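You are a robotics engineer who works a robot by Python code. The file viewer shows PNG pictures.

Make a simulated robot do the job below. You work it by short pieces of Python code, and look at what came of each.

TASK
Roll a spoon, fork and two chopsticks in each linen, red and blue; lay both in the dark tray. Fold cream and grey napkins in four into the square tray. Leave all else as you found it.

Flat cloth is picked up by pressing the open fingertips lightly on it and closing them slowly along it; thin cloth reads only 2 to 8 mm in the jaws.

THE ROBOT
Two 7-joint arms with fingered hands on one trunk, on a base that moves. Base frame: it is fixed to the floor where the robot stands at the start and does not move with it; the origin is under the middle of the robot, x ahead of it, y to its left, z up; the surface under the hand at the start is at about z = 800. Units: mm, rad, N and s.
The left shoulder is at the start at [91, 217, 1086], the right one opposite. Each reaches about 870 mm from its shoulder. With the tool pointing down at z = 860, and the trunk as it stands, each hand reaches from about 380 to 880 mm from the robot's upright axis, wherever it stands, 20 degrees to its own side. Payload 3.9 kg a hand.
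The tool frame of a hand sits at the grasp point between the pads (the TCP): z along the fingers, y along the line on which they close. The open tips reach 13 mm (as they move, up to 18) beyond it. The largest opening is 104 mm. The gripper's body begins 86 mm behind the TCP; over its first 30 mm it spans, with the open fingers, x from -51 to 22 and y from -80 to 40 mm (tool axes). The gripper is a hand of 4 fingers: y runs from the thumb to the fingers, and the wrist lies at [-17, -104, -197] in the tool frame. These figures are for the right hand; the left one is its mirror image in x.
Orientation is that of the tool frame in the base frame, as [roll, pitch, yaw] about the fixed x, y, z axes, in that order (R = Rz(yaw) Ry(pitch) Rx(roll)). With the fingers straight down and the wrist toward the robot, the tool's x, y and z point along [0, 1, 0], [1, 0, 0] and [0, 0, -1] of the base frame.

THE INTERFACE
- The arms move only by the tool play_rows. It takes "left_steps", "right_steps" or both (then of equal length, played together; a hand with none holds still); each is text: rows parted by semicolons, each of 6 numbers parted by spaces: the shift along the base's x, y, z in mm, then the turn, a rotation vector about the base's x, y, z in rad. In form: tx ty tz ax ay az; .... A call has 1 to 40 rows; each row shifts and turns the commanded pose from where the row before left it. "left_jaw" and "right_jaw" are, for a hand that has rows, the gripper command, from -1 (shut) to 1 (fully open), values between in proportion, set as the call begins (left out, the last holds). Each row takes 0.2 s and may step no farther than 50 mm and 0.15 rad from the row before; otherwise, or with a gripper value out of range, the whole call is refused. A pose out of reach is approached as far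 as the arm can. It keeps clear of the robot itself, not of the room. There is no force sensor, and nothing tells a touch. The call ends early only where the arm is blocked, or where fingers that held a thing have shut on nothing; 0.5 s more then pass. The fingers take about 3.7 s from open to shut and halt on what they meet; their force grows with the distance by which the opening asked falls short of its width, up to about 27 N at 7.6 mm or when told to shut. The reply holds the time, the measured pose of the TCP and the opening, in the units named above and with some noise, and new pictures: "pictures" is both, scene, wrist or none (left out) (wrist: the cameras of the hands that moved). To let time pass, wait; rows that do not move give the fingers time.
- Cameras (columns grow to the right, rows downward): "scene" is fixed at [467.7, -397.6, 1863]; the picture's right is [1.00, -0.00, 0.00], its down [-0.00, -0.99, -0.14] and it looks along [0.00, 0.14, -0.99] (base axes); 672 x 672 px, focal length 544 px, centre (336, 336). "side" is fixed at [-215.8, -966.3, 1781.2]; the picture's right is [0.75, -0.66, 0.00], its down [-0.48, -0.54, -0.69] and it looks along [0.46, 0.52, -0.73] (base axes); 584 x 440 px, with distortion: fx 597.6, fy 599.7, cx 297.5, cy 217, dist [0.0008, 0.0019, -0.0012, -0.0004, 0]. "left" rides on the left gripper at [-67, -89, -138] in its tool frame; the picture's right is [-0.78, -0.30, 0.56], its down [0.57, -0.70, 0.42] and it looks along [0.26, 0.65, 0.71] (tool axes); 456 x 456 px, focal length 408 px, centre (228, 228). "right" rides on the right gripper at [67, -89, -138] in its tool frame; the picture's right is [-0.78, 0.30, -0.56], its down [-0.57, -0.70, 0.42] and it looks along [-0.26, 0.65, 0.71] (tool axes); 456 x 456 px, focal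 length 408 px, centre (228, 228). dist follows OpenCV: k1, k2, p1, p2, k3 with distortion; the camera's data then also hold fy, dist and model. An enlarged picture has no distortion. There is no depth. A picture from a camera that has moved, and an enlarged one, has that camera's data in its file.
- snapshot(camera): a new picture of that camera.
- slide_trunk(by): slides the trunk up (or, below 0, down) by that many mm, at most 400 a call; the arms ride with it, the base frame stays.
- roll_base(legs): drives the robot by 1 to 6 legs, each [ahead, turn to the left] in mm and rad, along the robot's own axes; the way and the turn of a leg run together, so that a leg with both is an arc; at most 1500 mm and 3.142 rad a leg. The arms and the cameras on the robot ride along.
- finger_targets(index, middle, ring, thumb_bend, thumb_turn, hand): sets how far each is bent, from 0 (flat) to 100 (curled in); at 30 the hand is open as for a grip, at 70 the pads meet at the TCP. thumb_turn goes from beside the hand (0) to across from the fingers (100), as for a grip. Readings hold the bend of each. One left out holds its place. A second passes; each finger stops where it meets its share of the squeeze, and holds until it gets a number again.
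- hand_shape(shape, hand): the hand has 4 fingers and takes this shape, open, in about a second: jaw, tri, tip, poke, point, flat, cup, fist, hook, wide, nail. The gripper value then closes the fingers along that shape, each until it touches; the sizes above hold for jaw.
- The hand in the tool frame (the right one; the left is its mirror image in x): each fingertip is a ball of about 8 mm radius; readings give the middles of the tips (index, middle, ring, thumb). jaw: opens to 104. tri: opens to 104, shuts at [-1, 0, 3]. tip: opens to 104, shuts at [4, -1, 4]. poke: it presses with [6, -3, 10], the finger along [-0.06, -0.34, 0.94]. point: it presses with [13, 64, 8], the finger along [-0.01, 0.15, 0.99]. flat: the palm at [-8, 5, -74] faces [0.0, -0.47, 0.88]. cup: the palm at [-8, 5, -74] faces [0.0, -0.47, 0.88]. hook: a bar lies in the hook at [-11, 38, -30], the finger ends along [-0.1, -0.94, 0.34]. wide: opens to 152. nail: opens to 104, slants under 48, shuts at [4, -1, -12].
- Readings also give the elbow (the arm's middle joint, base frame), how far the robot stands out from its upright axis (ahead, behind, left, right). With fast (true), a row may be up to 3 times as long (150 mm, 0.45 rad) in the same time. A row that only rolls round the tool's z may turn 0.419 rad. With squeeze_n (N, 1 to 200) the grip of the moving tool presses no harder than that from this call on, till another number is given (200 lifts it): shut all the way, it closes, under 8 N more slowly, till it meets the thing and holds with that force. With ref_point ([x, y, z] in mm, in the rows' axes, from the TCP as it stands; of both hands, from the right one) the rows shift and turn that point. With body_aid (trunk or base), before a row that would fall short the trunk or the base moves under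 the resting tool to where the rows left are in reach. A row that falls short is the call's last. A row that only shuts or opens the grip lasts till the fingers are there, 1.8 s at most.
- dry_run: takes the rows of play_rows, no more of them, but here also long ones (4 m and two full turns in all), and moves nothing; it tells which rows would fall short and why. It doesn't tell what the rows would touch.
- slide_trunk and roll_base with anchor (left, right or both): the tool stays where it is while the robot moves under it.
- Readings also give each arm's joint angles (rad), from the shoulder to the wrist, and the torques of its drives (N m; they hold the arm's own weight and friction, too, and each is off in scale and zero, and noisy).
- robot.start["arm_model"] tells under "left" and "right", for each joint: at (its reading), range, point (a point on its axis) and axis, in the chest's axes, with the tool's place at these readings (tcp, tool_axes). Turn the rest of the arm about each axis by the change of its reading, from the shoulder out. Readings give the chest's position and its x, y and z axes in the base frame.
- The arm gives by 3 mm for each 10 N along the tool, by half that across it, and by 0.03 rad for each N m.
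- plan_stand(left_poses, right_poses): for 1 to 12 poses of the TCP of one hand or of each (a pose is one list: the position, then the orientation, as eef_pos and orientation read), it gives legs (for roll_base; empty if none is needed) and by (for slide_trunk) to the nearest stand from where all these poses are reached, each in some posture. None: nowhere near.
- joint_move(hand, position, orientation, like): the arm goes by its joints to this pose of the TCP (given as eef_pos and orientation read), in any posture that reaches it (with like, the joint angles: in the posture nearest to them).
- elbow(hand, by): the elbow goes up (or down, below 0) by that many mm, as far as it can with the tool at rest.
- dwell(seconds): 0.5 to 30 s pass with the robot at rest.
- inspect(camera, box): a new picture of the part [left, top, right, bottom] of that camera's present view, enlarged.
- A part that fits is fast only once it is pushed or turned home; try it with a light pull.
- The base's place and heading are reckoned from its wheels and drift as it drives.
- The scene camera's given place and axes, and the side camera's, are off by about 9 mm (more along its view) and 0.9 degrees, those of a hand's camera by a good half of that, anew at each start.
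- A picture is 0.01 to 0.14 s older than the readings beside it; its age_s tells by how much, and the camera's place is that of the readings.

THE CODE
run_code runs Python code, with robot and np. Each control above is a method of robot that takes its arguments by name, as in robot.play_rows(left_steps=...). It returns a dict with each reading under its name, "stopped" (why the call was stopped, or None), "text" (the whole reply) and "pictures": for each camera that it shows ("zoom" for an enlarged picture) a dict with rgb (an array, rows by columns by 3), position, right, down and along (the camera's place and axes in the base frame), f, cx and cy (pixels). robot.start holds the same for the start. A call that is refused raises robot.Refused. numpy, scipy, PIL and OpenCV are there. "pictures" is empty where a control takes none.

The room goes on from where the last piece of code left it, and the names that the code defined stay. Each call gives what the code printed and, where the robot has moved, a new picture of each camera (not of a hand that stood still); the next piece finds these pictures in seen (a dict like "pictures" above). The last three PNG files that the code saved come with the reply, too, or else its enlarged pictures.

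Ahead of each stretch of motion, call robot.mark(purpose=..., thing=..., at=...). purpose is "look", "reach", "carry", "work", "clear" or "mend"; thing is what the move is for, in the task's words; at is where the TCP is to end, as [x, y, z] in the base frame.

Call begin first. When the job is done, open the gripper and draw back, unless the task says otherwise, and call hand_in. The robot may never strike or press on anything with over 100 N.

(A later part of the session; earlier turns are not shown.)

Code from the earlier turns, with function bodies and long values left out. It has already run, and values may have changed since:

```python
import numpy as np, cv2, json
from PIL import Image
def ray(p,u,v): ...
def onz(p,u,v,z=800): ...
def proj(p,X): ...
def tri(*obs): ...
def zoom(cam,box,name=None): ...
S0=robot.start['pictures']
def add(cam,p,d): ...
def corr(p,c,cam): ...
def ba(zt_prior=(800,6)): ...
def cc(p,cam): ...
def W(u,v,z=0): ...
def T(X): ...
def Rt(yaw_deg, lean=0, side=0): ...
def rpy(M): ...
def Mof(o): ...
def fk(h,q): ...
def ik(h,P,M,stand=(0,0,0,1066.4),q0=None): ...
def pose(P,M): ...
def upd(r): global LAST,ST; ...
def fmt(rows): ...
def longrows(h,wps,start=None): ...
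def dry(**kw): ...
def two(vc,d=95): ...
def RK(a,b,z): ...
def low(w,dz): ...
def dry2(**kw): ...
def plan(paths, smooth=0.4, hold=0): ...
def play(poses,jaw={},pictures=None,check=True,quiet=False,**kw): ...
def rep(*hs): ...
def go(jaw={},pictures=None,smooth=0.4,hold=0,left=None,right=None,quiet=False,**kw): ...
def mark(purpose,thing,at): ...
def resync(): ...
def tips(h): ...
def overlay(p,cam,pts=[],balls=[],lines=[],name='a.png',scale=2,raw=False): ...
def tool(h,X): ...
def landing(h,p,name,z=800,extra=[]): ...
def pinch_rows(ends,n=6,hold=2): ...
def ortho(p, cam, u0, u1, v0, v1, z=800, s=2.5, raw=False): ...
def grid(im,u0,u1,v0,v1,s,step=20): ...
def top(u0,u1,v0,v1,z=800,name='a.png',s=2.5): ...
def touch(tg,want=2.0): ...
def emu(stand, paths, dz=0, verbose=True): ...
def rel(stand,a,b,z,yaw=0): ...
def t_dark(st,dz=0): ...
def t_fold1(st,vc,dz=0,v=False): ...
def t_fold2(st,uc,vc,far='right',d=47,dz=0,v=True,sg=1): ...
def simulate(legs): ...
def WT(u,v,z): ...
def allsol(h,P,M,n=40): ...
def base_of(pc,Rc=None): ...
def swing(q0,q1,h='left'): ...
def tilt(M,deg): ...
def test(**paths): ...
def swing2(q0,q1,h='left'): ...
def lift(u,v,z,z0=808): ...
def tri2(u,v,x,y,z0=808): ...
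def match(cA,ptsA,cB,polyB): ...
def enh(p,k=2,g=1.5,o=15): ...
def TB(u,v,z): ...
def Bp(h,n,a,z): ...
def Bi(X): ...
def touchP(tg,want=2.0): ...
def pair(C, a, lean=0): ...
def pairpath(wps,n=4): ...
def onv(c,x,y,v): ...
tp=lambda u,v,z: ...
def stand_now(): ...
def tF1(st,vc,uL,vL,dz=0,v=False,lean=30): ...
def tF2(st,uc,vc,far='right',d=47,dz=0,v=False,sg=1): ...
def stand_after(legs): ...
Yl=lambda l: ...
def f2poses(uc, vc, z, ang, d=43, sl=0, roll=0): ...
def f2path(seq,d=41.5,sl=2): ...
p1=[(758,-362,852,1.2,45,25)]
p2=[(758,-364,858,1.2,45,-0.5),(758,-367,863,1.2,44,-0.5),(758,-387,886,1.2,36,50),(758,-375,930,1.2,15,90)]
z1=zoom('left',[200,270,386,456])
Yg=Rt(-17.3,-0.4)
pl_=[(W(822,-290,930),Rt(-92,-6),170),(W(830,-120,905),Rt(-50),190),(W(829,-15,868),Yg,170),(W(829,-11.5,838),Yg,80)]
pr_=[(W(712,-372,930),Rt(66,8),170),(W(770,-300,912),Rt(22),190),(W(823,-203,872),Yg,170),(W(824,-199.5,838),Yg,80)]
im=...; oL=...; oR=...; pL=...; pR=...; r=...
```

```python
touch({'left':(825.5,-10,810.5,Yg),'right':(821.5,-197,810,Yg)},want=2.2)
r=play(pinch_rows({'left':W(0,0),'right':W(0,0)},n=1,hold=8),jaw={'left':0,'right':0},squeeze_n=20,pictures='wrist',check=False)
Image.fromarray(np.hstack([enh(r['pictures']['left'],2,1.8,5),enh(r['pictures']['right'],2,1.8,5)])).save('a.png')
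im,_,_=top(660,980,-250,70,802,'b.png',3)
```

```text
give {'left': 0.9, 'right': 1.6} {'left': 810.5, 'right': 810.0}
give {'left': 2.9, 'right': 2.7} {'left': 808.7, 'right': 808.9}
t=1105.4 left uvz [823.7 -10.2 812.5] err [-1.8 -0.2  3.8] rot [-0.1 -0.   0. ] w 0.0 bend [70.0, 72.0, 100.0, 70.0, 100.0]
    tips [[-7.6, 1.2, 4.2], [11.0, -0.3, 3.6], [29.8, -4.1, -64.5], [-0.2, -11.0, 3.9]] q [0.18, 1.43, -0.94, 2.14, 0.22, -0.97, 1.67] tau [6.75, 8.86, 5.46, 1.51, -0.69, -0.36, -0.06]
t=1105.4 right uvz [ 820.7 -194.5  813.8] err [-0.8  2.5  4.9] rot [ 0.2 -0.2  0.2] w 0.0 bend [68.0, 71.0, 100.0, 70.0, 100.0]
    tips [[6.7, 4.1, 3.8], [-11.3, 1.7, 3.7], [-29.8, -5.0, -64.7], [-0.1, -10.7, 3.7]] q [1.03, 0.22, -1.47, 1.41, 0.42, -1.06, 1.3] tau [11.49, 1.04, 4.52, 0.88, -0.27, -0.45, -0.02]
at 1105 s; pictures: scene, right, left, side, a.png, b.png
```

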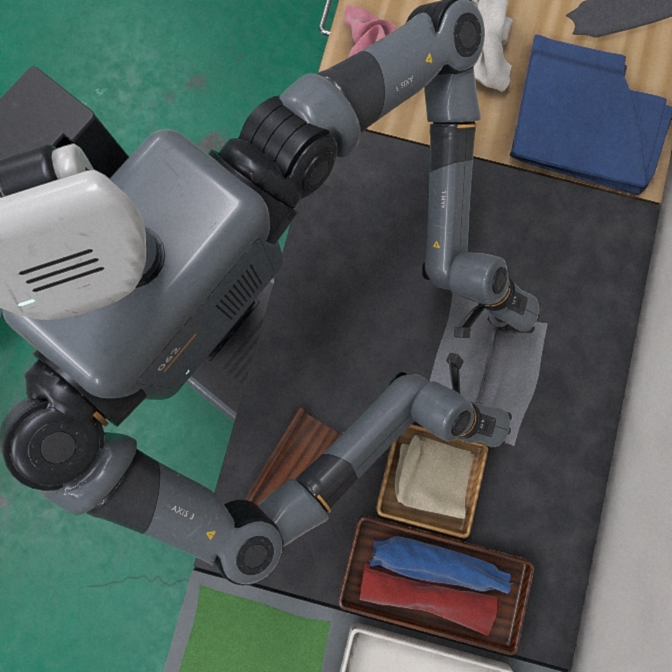

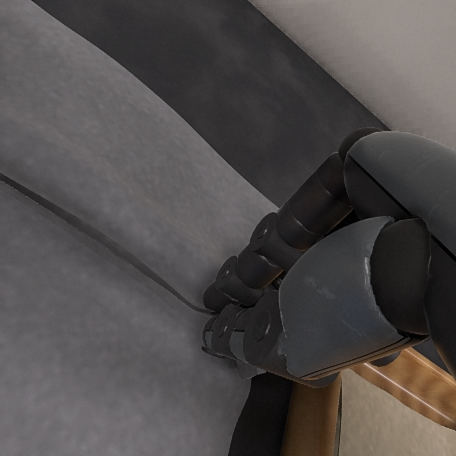

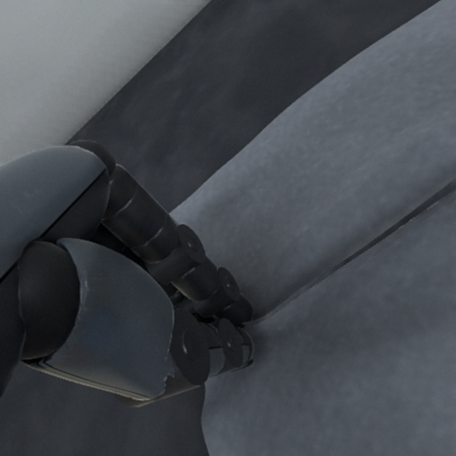

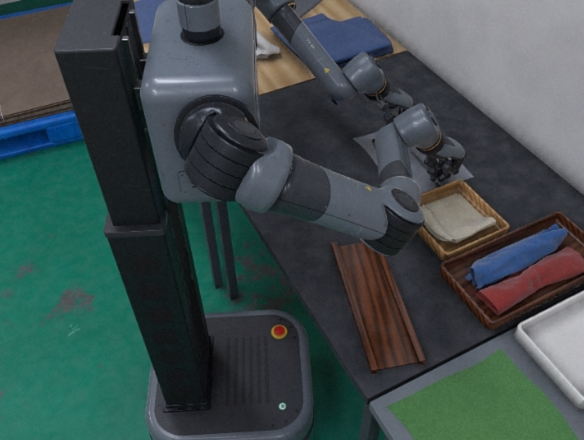

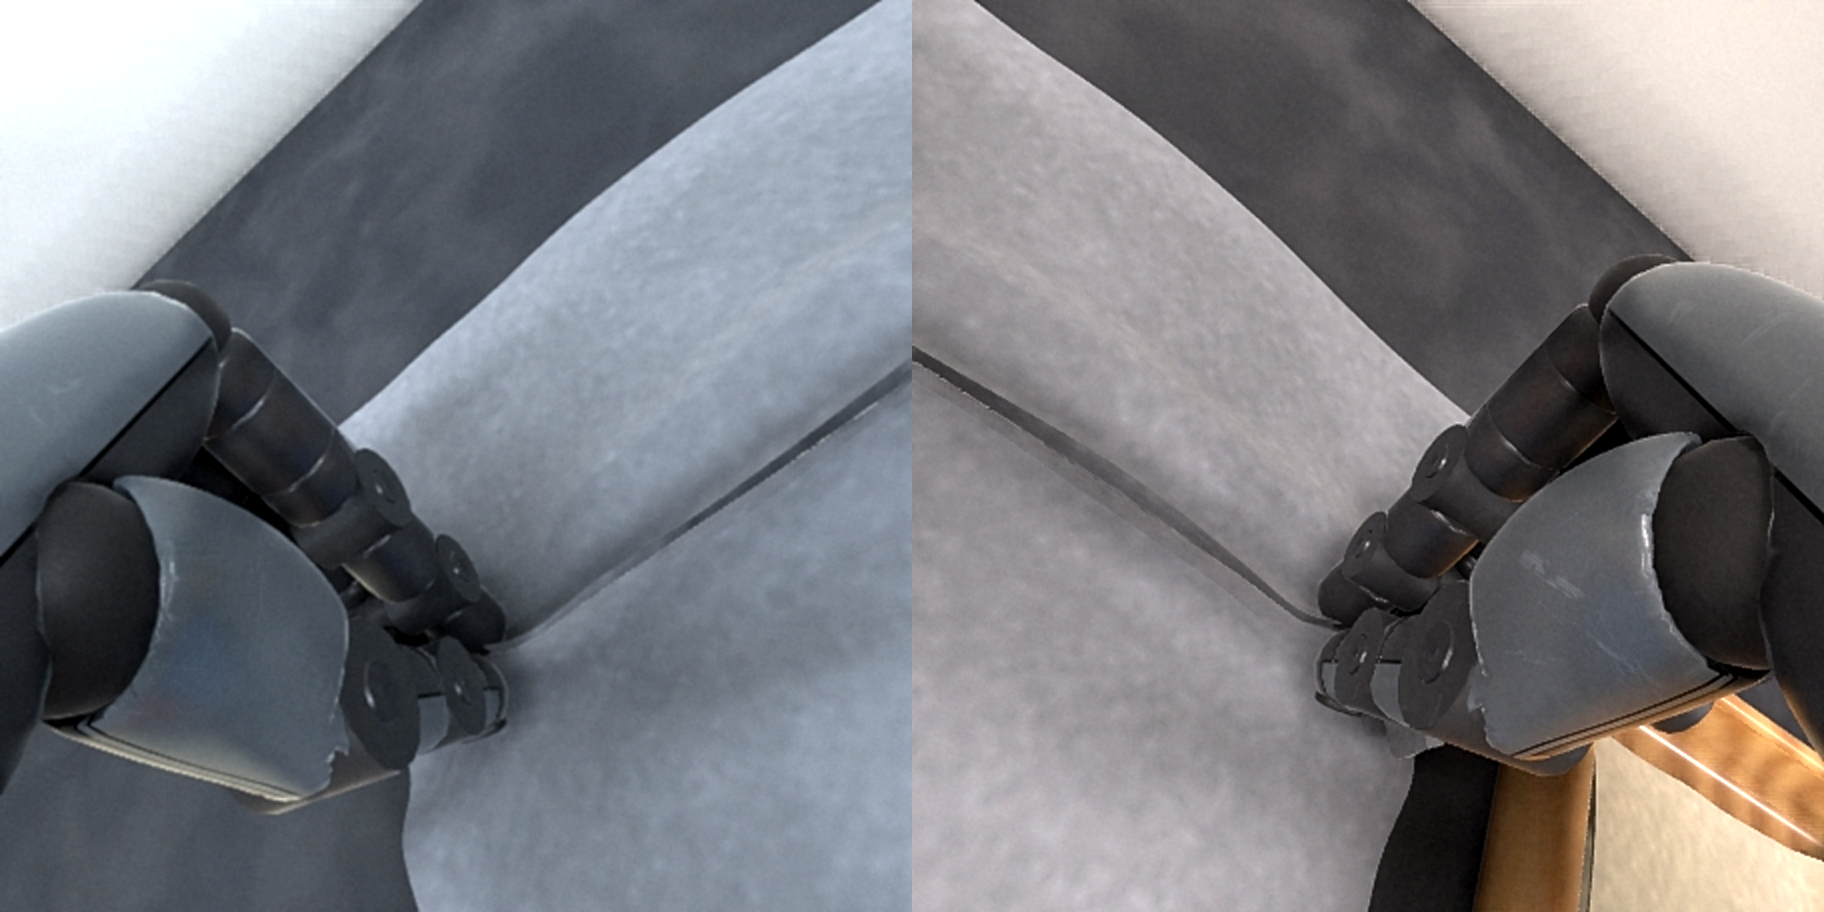

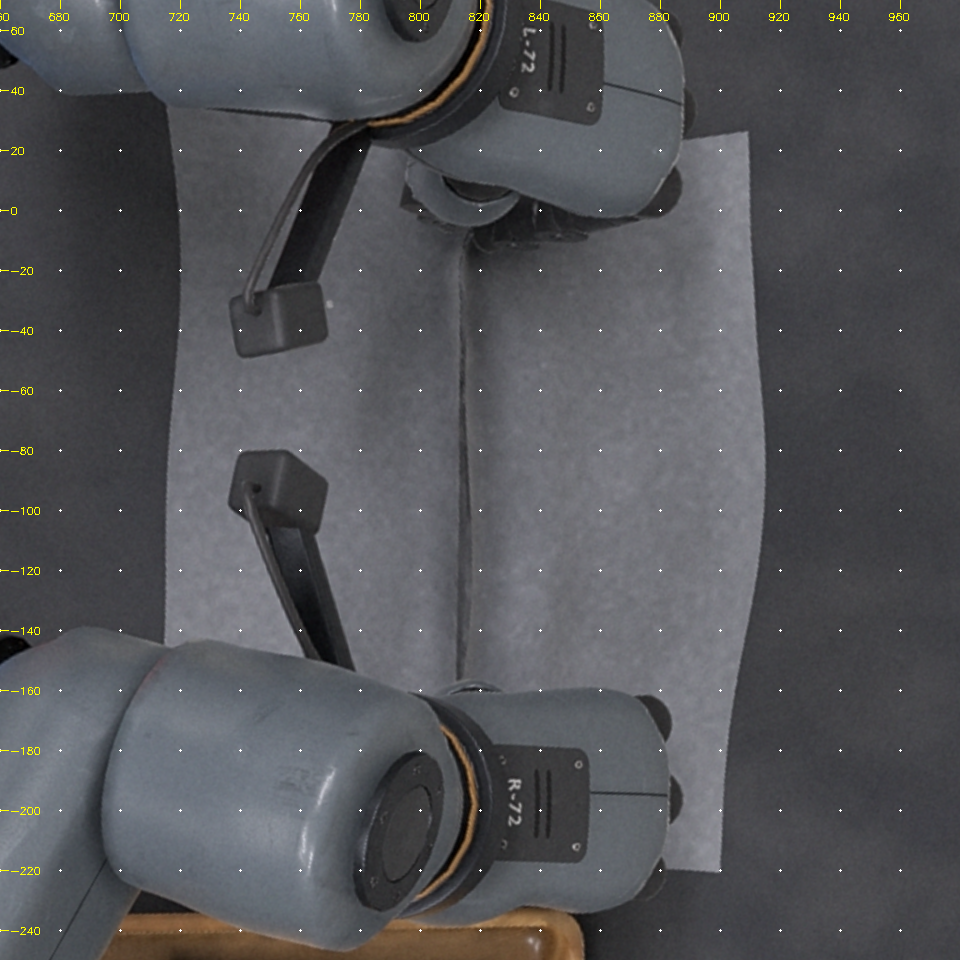

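```python
mark('work','grey napkin',W(818,-187,918))
r=go(left=[(W(825,-9,828),Yg,40),(W(822,1,918),Yg,90)],right=[(W(821.5,-195,828),Yg,40),(W(818,-186,918),Yg,90)],squeeze_n=14,pictures='wrist',hold=1)
Image.fromarray(np.hstack([enh(r['pictures']['left'],2,1.8,5),enh(r['pictures']['right'],2,1.8,5)])).save('a.png')
im,_,_=top(660,980,-260,60,850,'b.png',3)
pS=zoom('side',[340,80,500,215]); Image.fromarray(enh(pS,2,1.3,5)).save('c.png')
```

```text
t=1108.5 left uvz [821.8   0.9 917.8] err [-0.2 -0.1 -0.2] rot [0.1 0.1 0.2] w 0.0 bend [70.0, 71.0, 100.0, 70.0, 100.0]
    tips [[-6.6, 3.6, 5.0], [11.1, 0.3, 3.2], [29.8, -4.1, -64.5], [0.3, -9.8, 3.4]] q [0.19, 1.78, -0.76, 2.39, 0.52, -0.96, 1.68] tau [8.23, 9.71, 7.81, 0.46, -1.26, -0.47, -0.03]
t=1108.5 right uvz [ 817.5 -186.   917.8] err [-0.5  0.  -0.2] rot [0.  0.1 0. ] w 0.0 bend [69.0, 71.0, 100.0, 70.0, 100.0]
    tips [[6.7, 4.1, 3.8], [-11.0, 0.4, 3.9], [-29.8, -5.0, -64.7], [-0.1, -10.7, 3.7]] q [1.16, 0.29, -1.34, 1.62, 0.56, -1.27, 1.27] tau [15.29, 1.94, 8.69, 2.12, -1.5, -0.11, 0.02]
at 1110 s; pictures: scene, right, left, side, a.png, b.png, c.png
```

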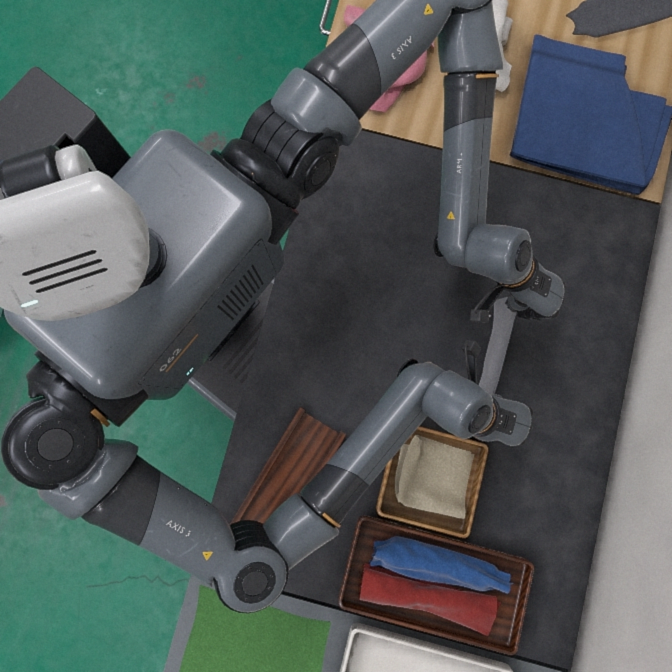

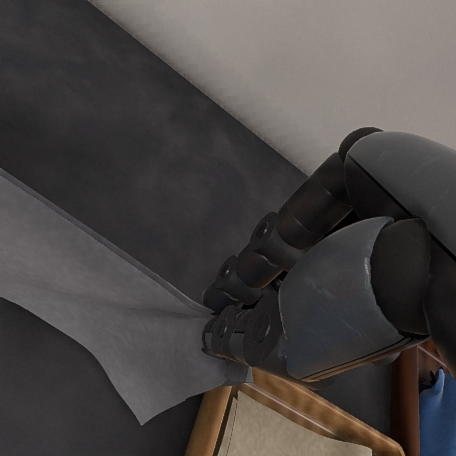

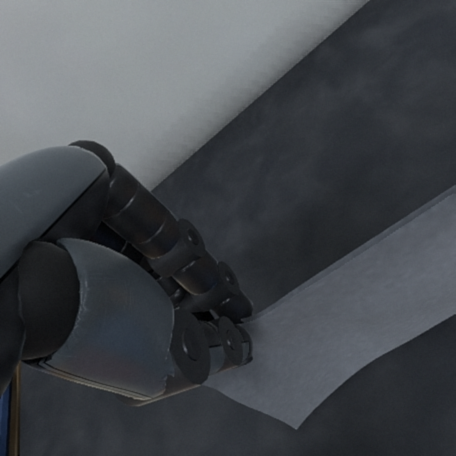

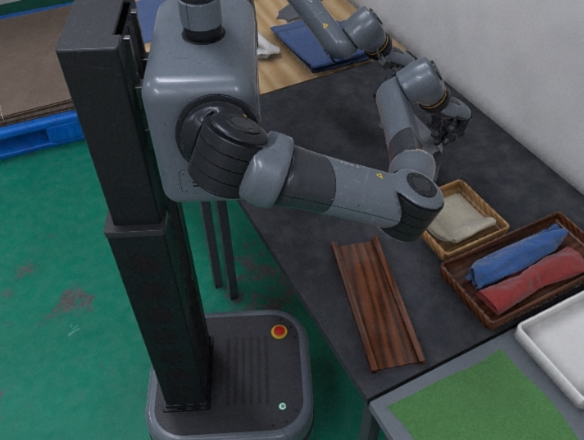

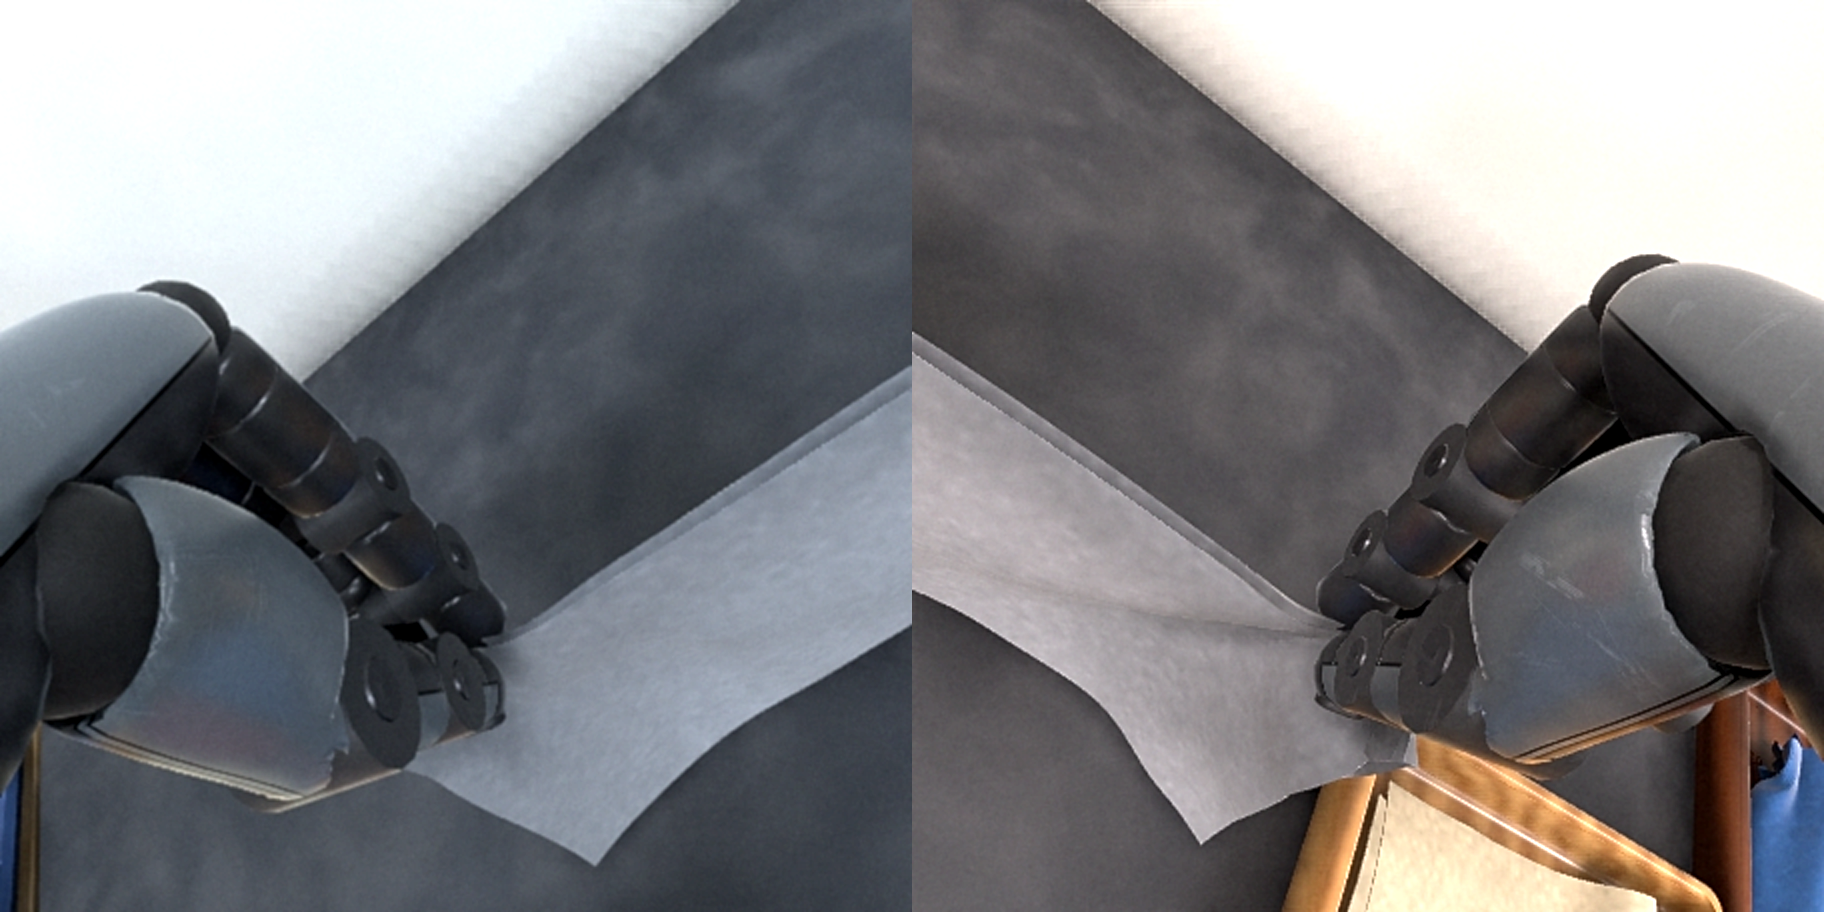

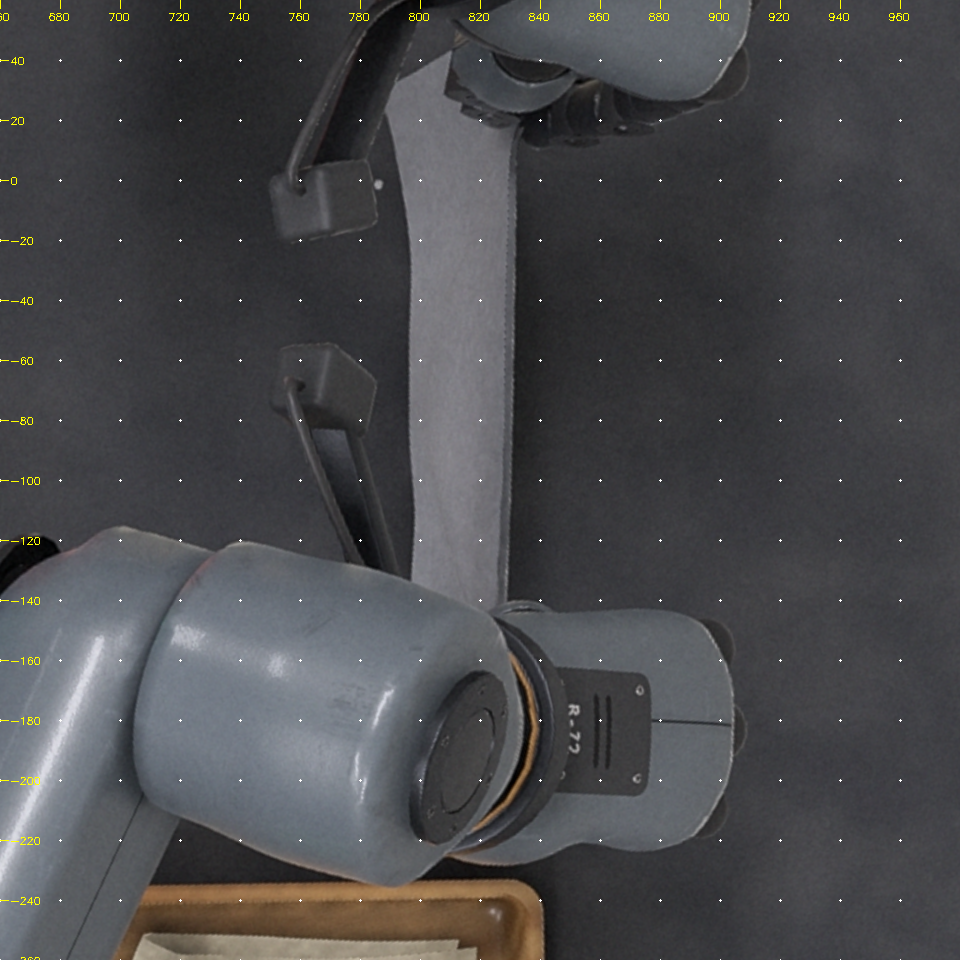

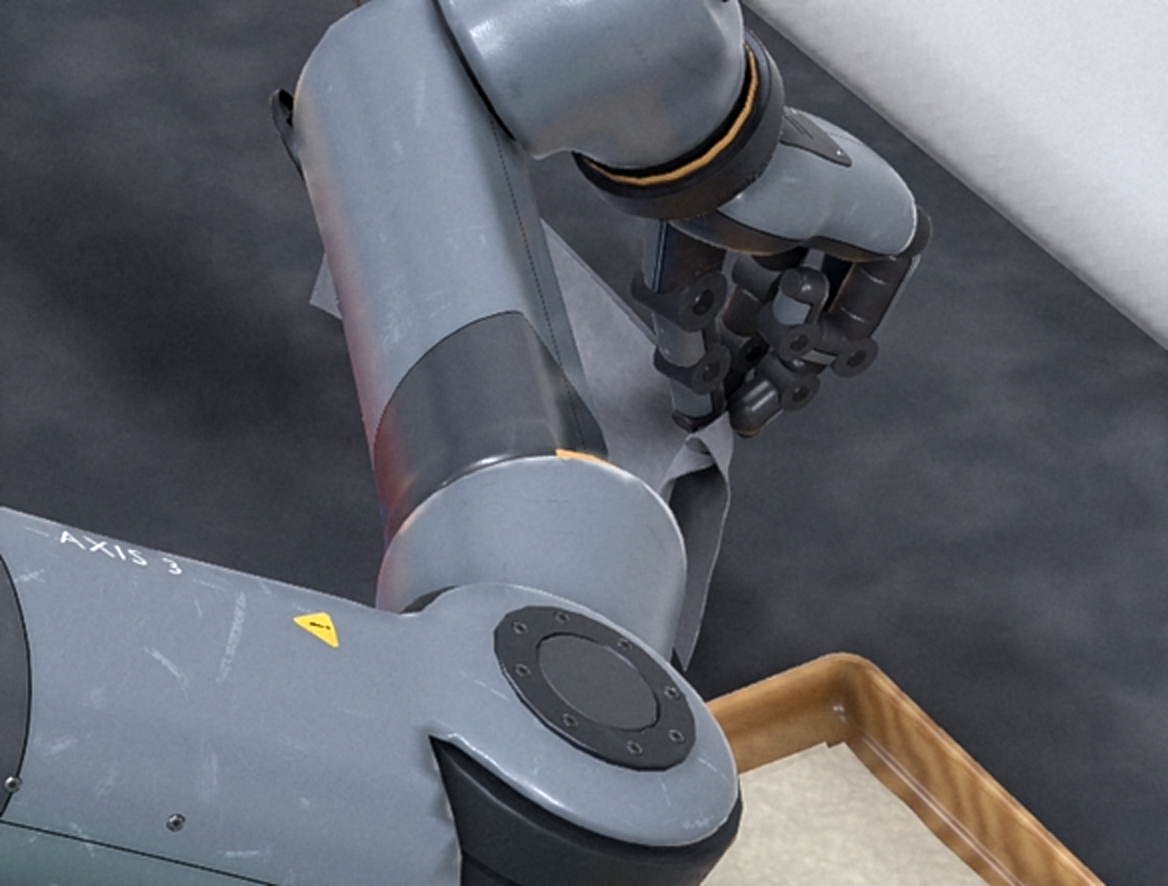

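```python
z1=zoom('side',[420,125,455,165]); Image.fromarray(enh(z1,2,1.8,5)).save('a.png')
z2=zoom('right',[120,240,270,390]); Image.fromarray(enh(z2,2,2.2,5)).save('b.png')
im,_,_=top(780,860,-150,30,915,'c.png',5)
```

```text
at 1111 s; pictures: a.png, b.png, c.png
```

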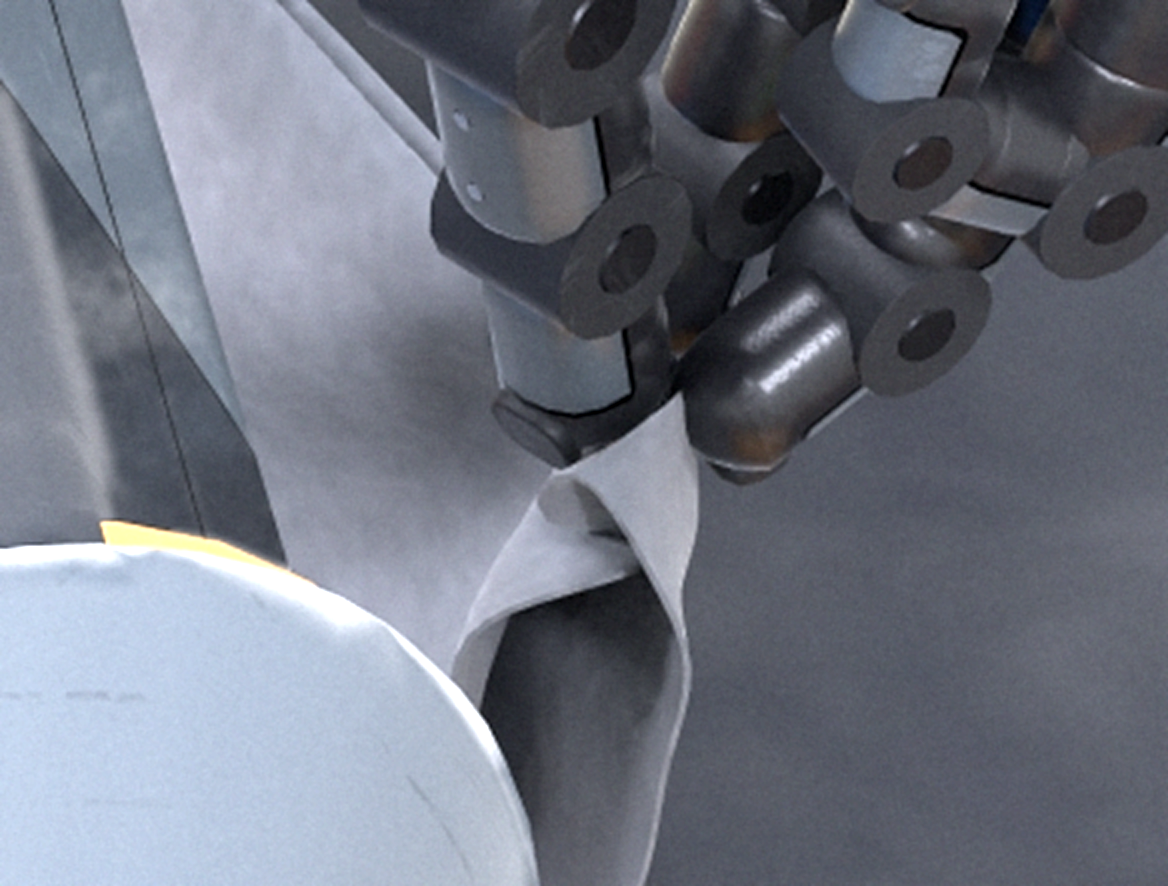

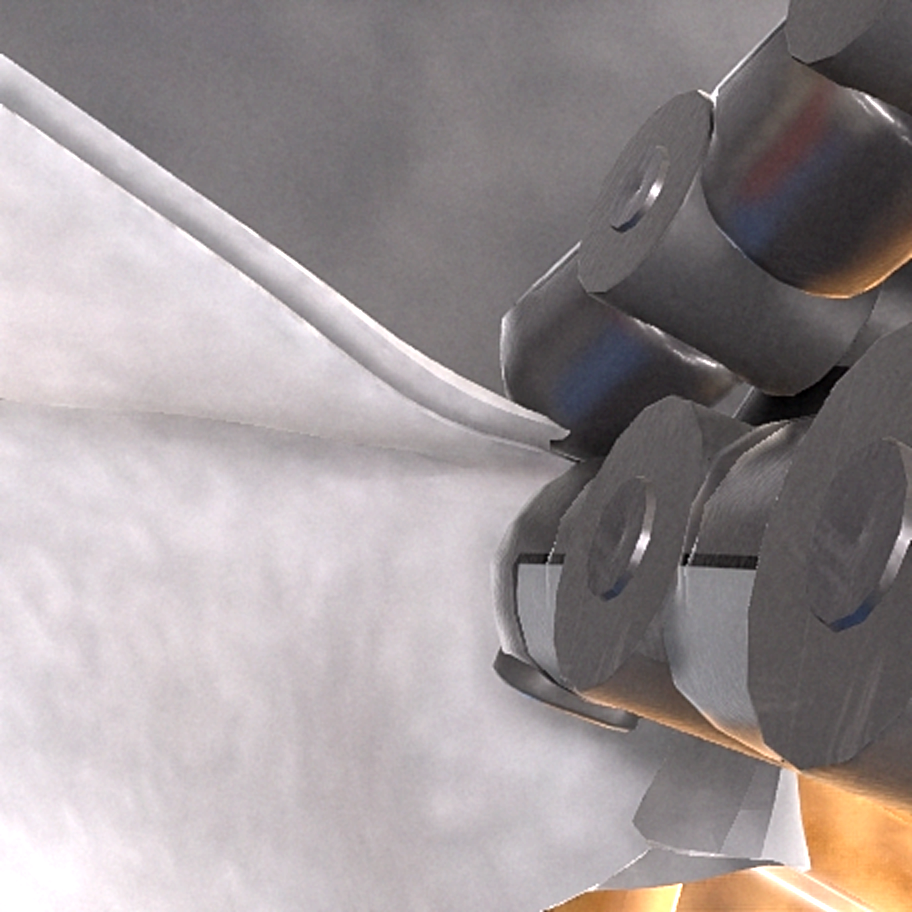

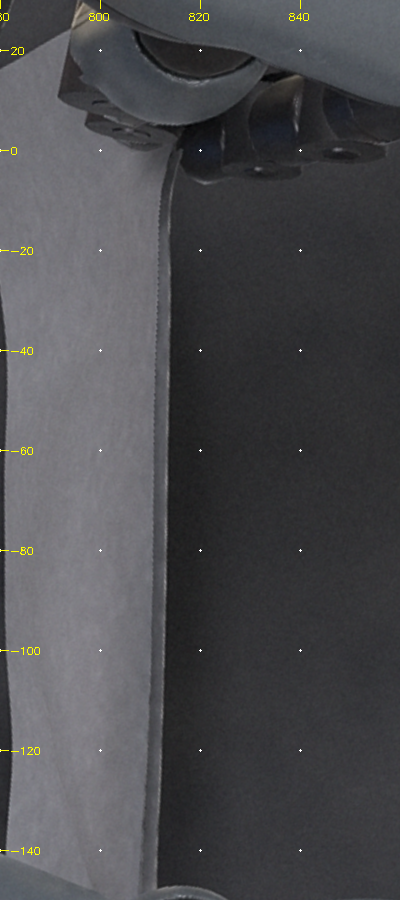

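```python
Yl=lambda l:Rt(-17.3,l)
seq=[(792,915,14),(752,902,24),(722,886,25),(694,860,25),(672,837,25),(656,826,25)]
pl_=[(W(u+4,5,z),Yl(l),72) for u,z,l in seq]; pr_=[(W(u,-182.5,z),Yl(l),72) for u,z,l in seq]
rl=[(652,829,25,-0.6),(642,833,25,-0.9),(630,850,22,45),(634,880,12,80)]
if test(left=pl_+[(W(u+4,5,z),Yl(l),s) for u,z,l,s in rl],right=pr_+[(W(u,-182.5,z),Yl(l),s) for u,z,l,s in rl]):
    mark('work','grey napkin',W(656,-182.5,826))
    r=go(left=pl_,right=pr_,pictures='wrist')
    Image.fromarray(np.hstack([enh(r['pictures']['left'],2,1.8,5),enh(r['pictures']['right'],2,1.8,5)])).save('a.png')
    im,_,_=top(580,840,-250,70,806,'b.png',3)
```

```text
28 left hand would fall short: row 27, 28 (row 27: joint 4 at its end (1 is at the shoulder); short by 10.0 mm and 0.052 rad; the last pose is in reach with the trunk moved by 50.0 mm; with body_aid the robot looks for a place from which the rows are in reach)
at 1111 s; pictures: scene, side
```

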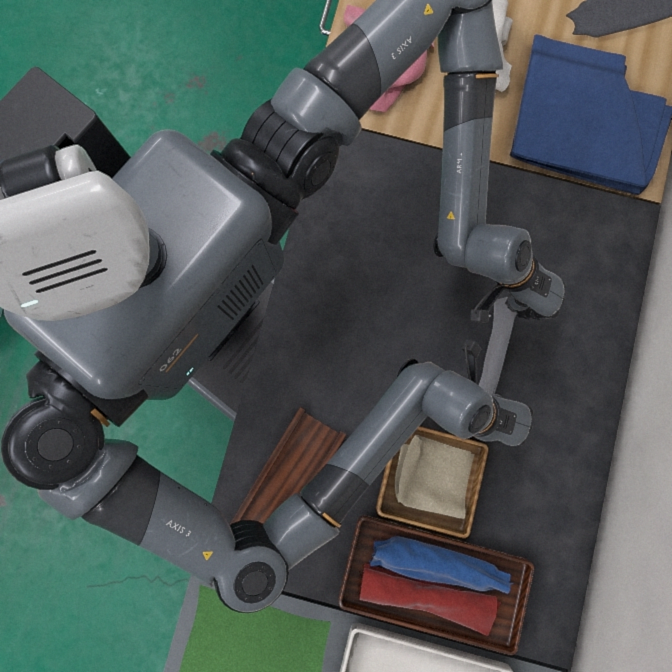

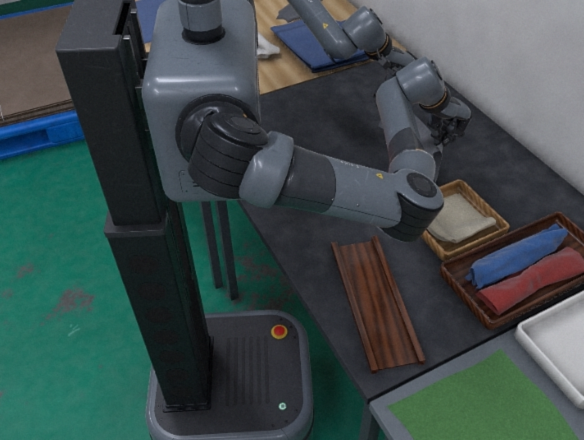

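```python
seq=[(794,915,14),(757,902,24),(730,886,25),(703,860,25),(682,837,25),(666,826,25)]
pl_=[(W(u+4,5,z),Yl(l),72) for u,z,l in seq]; pr_=[(W(u,-182.5,z),Yl(l),72) for u,z,l in seq]
rl=[(662,829,25,-0.6),(652,833,25,-0.9),(641,850,23,45),(655,876,20,70)]
if test(left=pl_+[(W(u+4,5,z),Yl(l),s) for u,z,l,s in rl],right=pr_+[(W(u,-182.5,z),Yl(l),s) for u,z,l,s in rl]):
    mark('work','grey napkin',W(666,-182.5,826))
    r=go(left=pl_,right=pr_,pictures='wrist')
    Image.fromarray(np.hstack([enh(r['pictures']['left'],2,1.8,5),enh(r['pictures']['right'],2,1.8,5)])).save('a.png')
    im,_,_=top(580,840,-250,70,806,'b.png',3)
```

```text
27 every row is in reach
t=1114.0 left uvz [669.3   4.  826.1] err [-0.7 -1.   0.1] rot [-0.2  0.1 -0.2] w 0.0 bend [70.0, 71.0, 100.0, 70.0, 100.0]
    tips [[-7.0, 3.4, 4.8], [11.1, 0.3, 3.2], [29.8, -4.1, -64.5], [-0.3, -11.2, 4.4]] q [-0.25, 1.42, -1.15, 2.33, -0.88, -1.35, 2.21] tau [1.67, 8.77, 2.62, 4.73, -1.0, -1.09, 0.01]
t=1114.0 right uvz [ 664.8 -182.   825.3] err [-1.2  0.5 -0.7] rot [ 0.2 -0.1  0.2] w 0.0 bend [69.0, 71.0, 100.0, 70.0, 100.0]
    tips [[6.7, 4.1, 3.8], [-11.0, 0.4, 3.9], [-29.8, -5.0, -64.7], [-0.1, -10.7, 3.7]] q [0.8, 0.47, -1.79, 1.92, -0.47, -1.35, 1.8] tau [9.84, 0.45, 6.21, 4.21, -1.18, -0.86, 0.0]
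at 1114 s; pictures: scene, right, left, side, a.png, b.png
```

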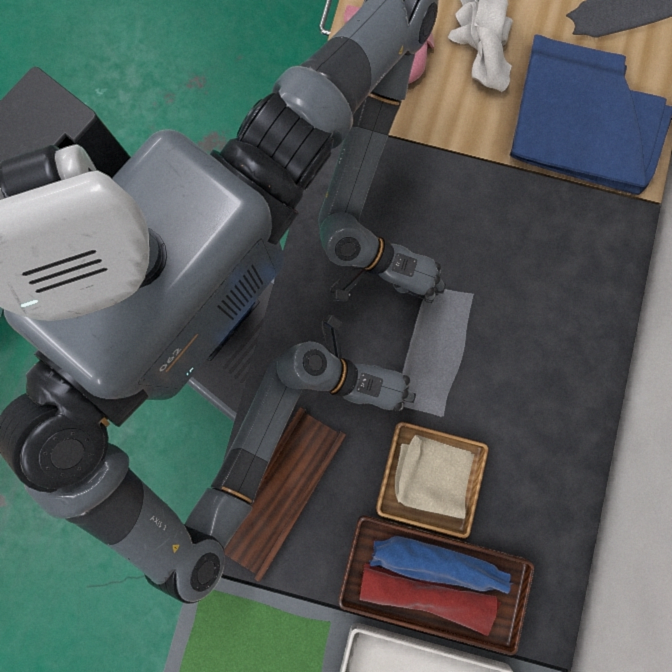

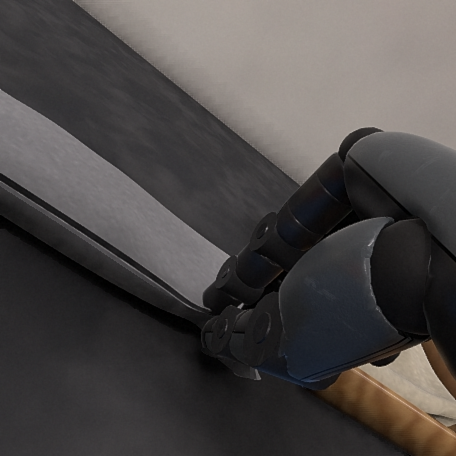

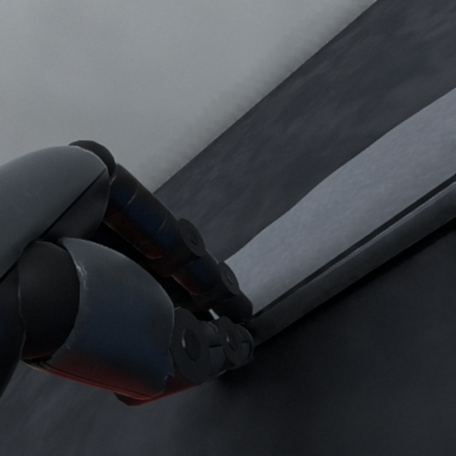

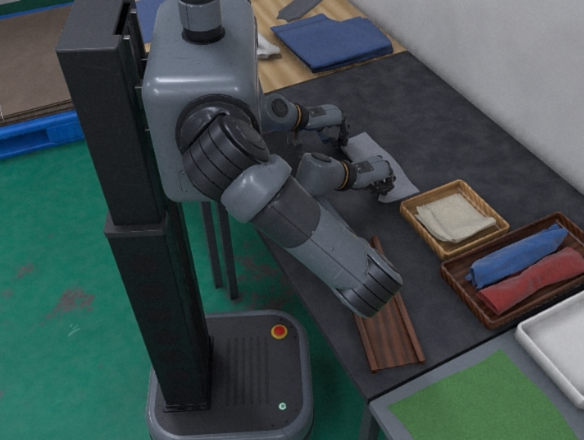

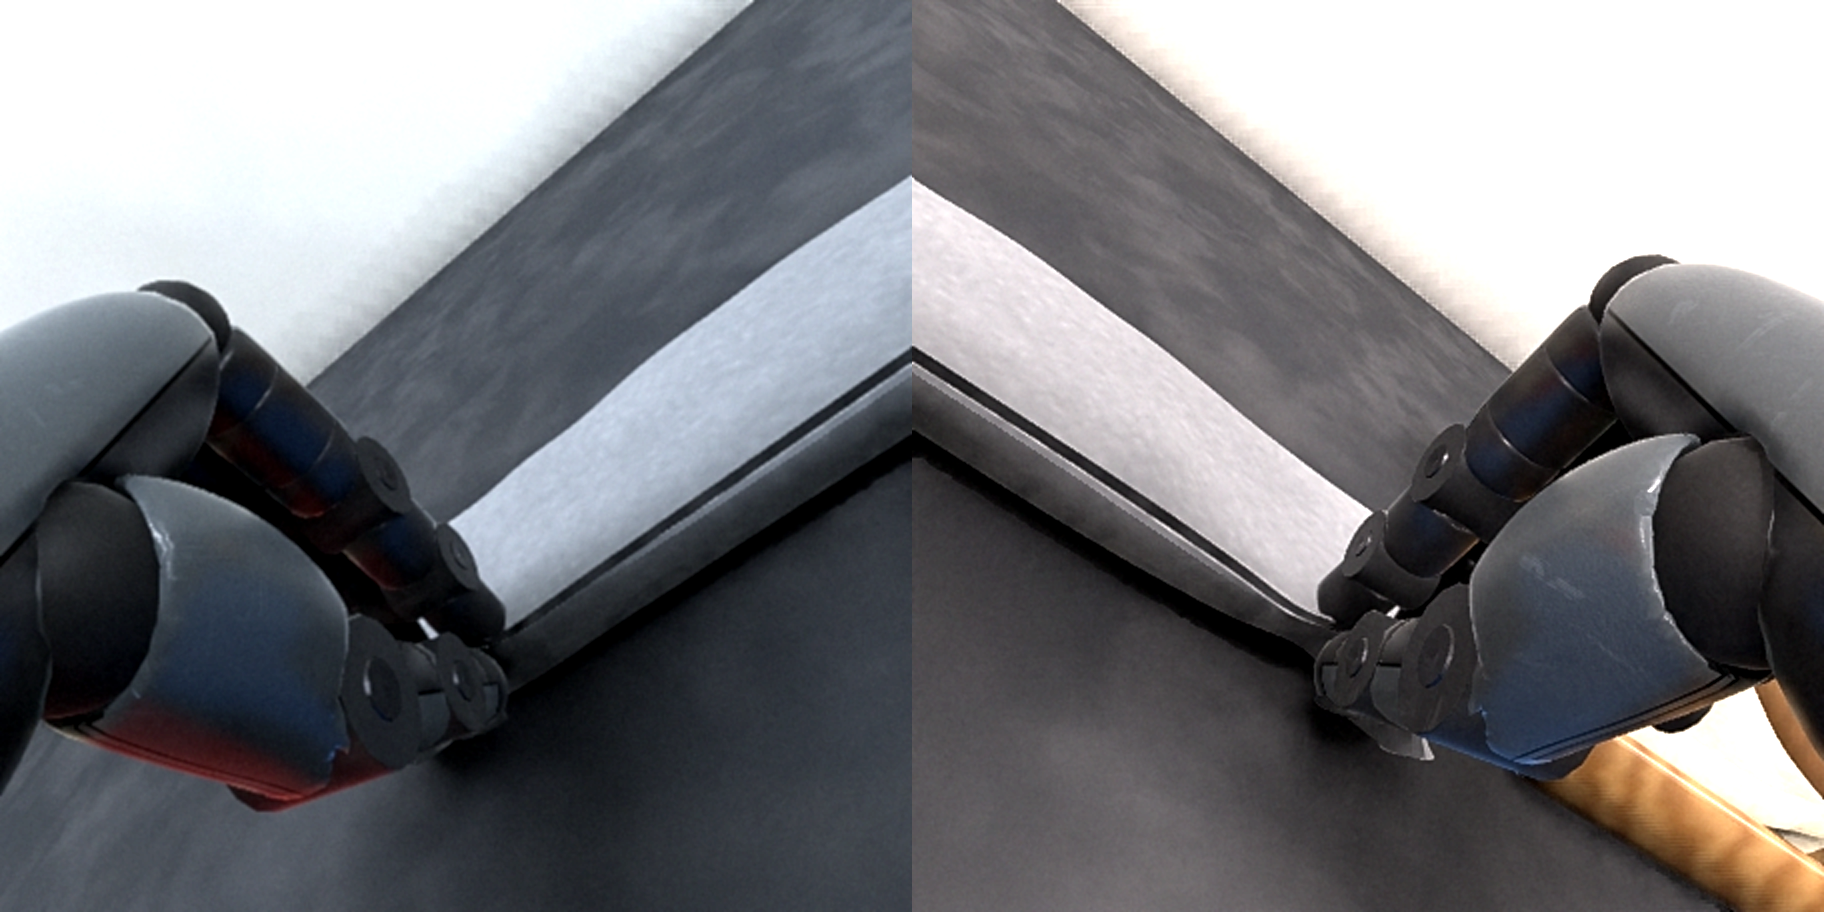

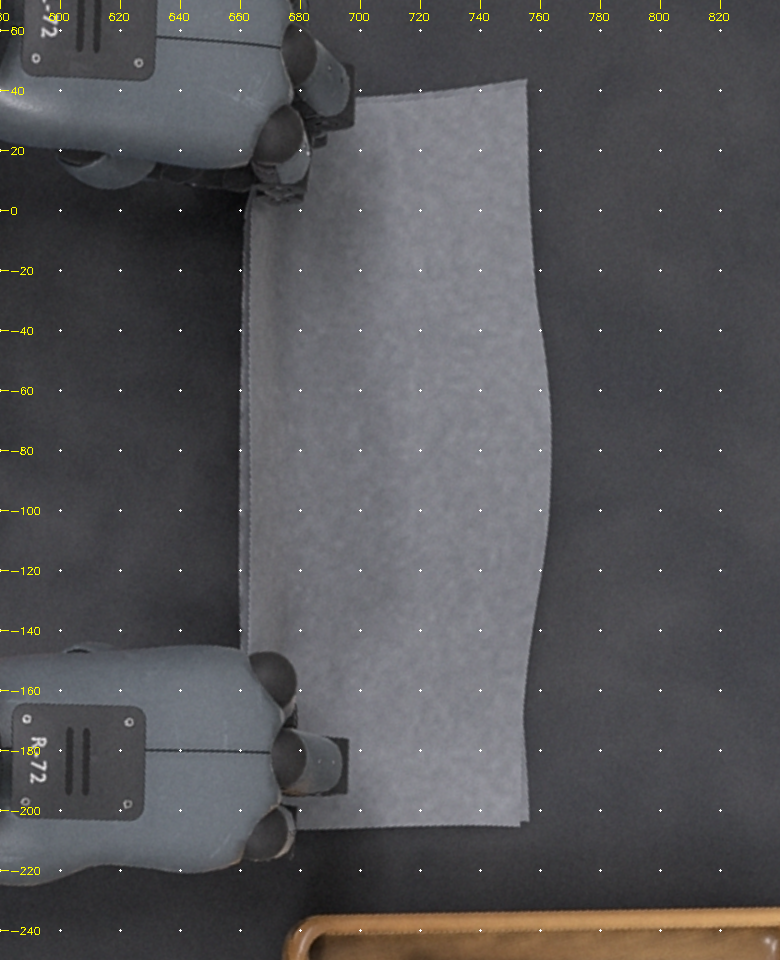

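```python
mark('clear','grey napkin',W(655,-182.5,876))
r=go(left=[(W(u+4,5,z),Yl(l),s) for u,z,l,s in rl],right=[(W(u,-182.5,z),Yl(l),s) for u,z,l,s in rl],jaw={'left':50,'right':50},pictures='wrist')
Image.fromarray(np.hstack([enh(r['pictures']['left'],2,1.8,5),enh(r['pictures']['right'],2,1.8,5)])).save('a.png')
im,_,_=top(580,840,-250,70,806,'b.png',3)
pS=zoom('side',[325,120,435,215]); Image.fromarray(enh(pS,2,1.4,5)).save('c.png')
```

```text
t=1118.2 left uvz [659.4   5.3 876.2] err [0.4 0.3 0.2] rot [-0.2 -0.1  0. ] w 50.4 bend [51.0, 51.0, 95.0, 51.0, 100.0]
    tips [[-9.6, 32.7, 3.7], [11.1, 32.8, 3.8], [29.9, -6.8, -53.3], [0.0, -34.4, 2.6]] q [-0.84, 1.19, -0.51, 2.51, -0.84, -1.12, 1.82] tau [-0.21, 4.68, 3.34, 6.93, -1.41, -0.41, 0.05]
t=1118.2 right uvz [ 654.8 -182.9  875.5] err [-0.2 -0.4 -0.5] rot [ 0.1 -0.   0.1] w 50.0 bend [51.0, 51.0, 95.0, 53.0, 100.0]
    tips [[10.1, 32.6, 4.6], [-11.2, 33.5, 3.9], [-30.5, -7.5, -53.4], [-0.5, -33.7, 2.7]] q [0.84, 0.5, -1.7, 2.11, -0.29, -1.44, 1.66] tau [10.85, -0.16, 6.06, 4.87, -1.48, -0.19, 0.1]
at 1118 s; pictures: scene, right, left, side, a.png, b.png, c.png
```

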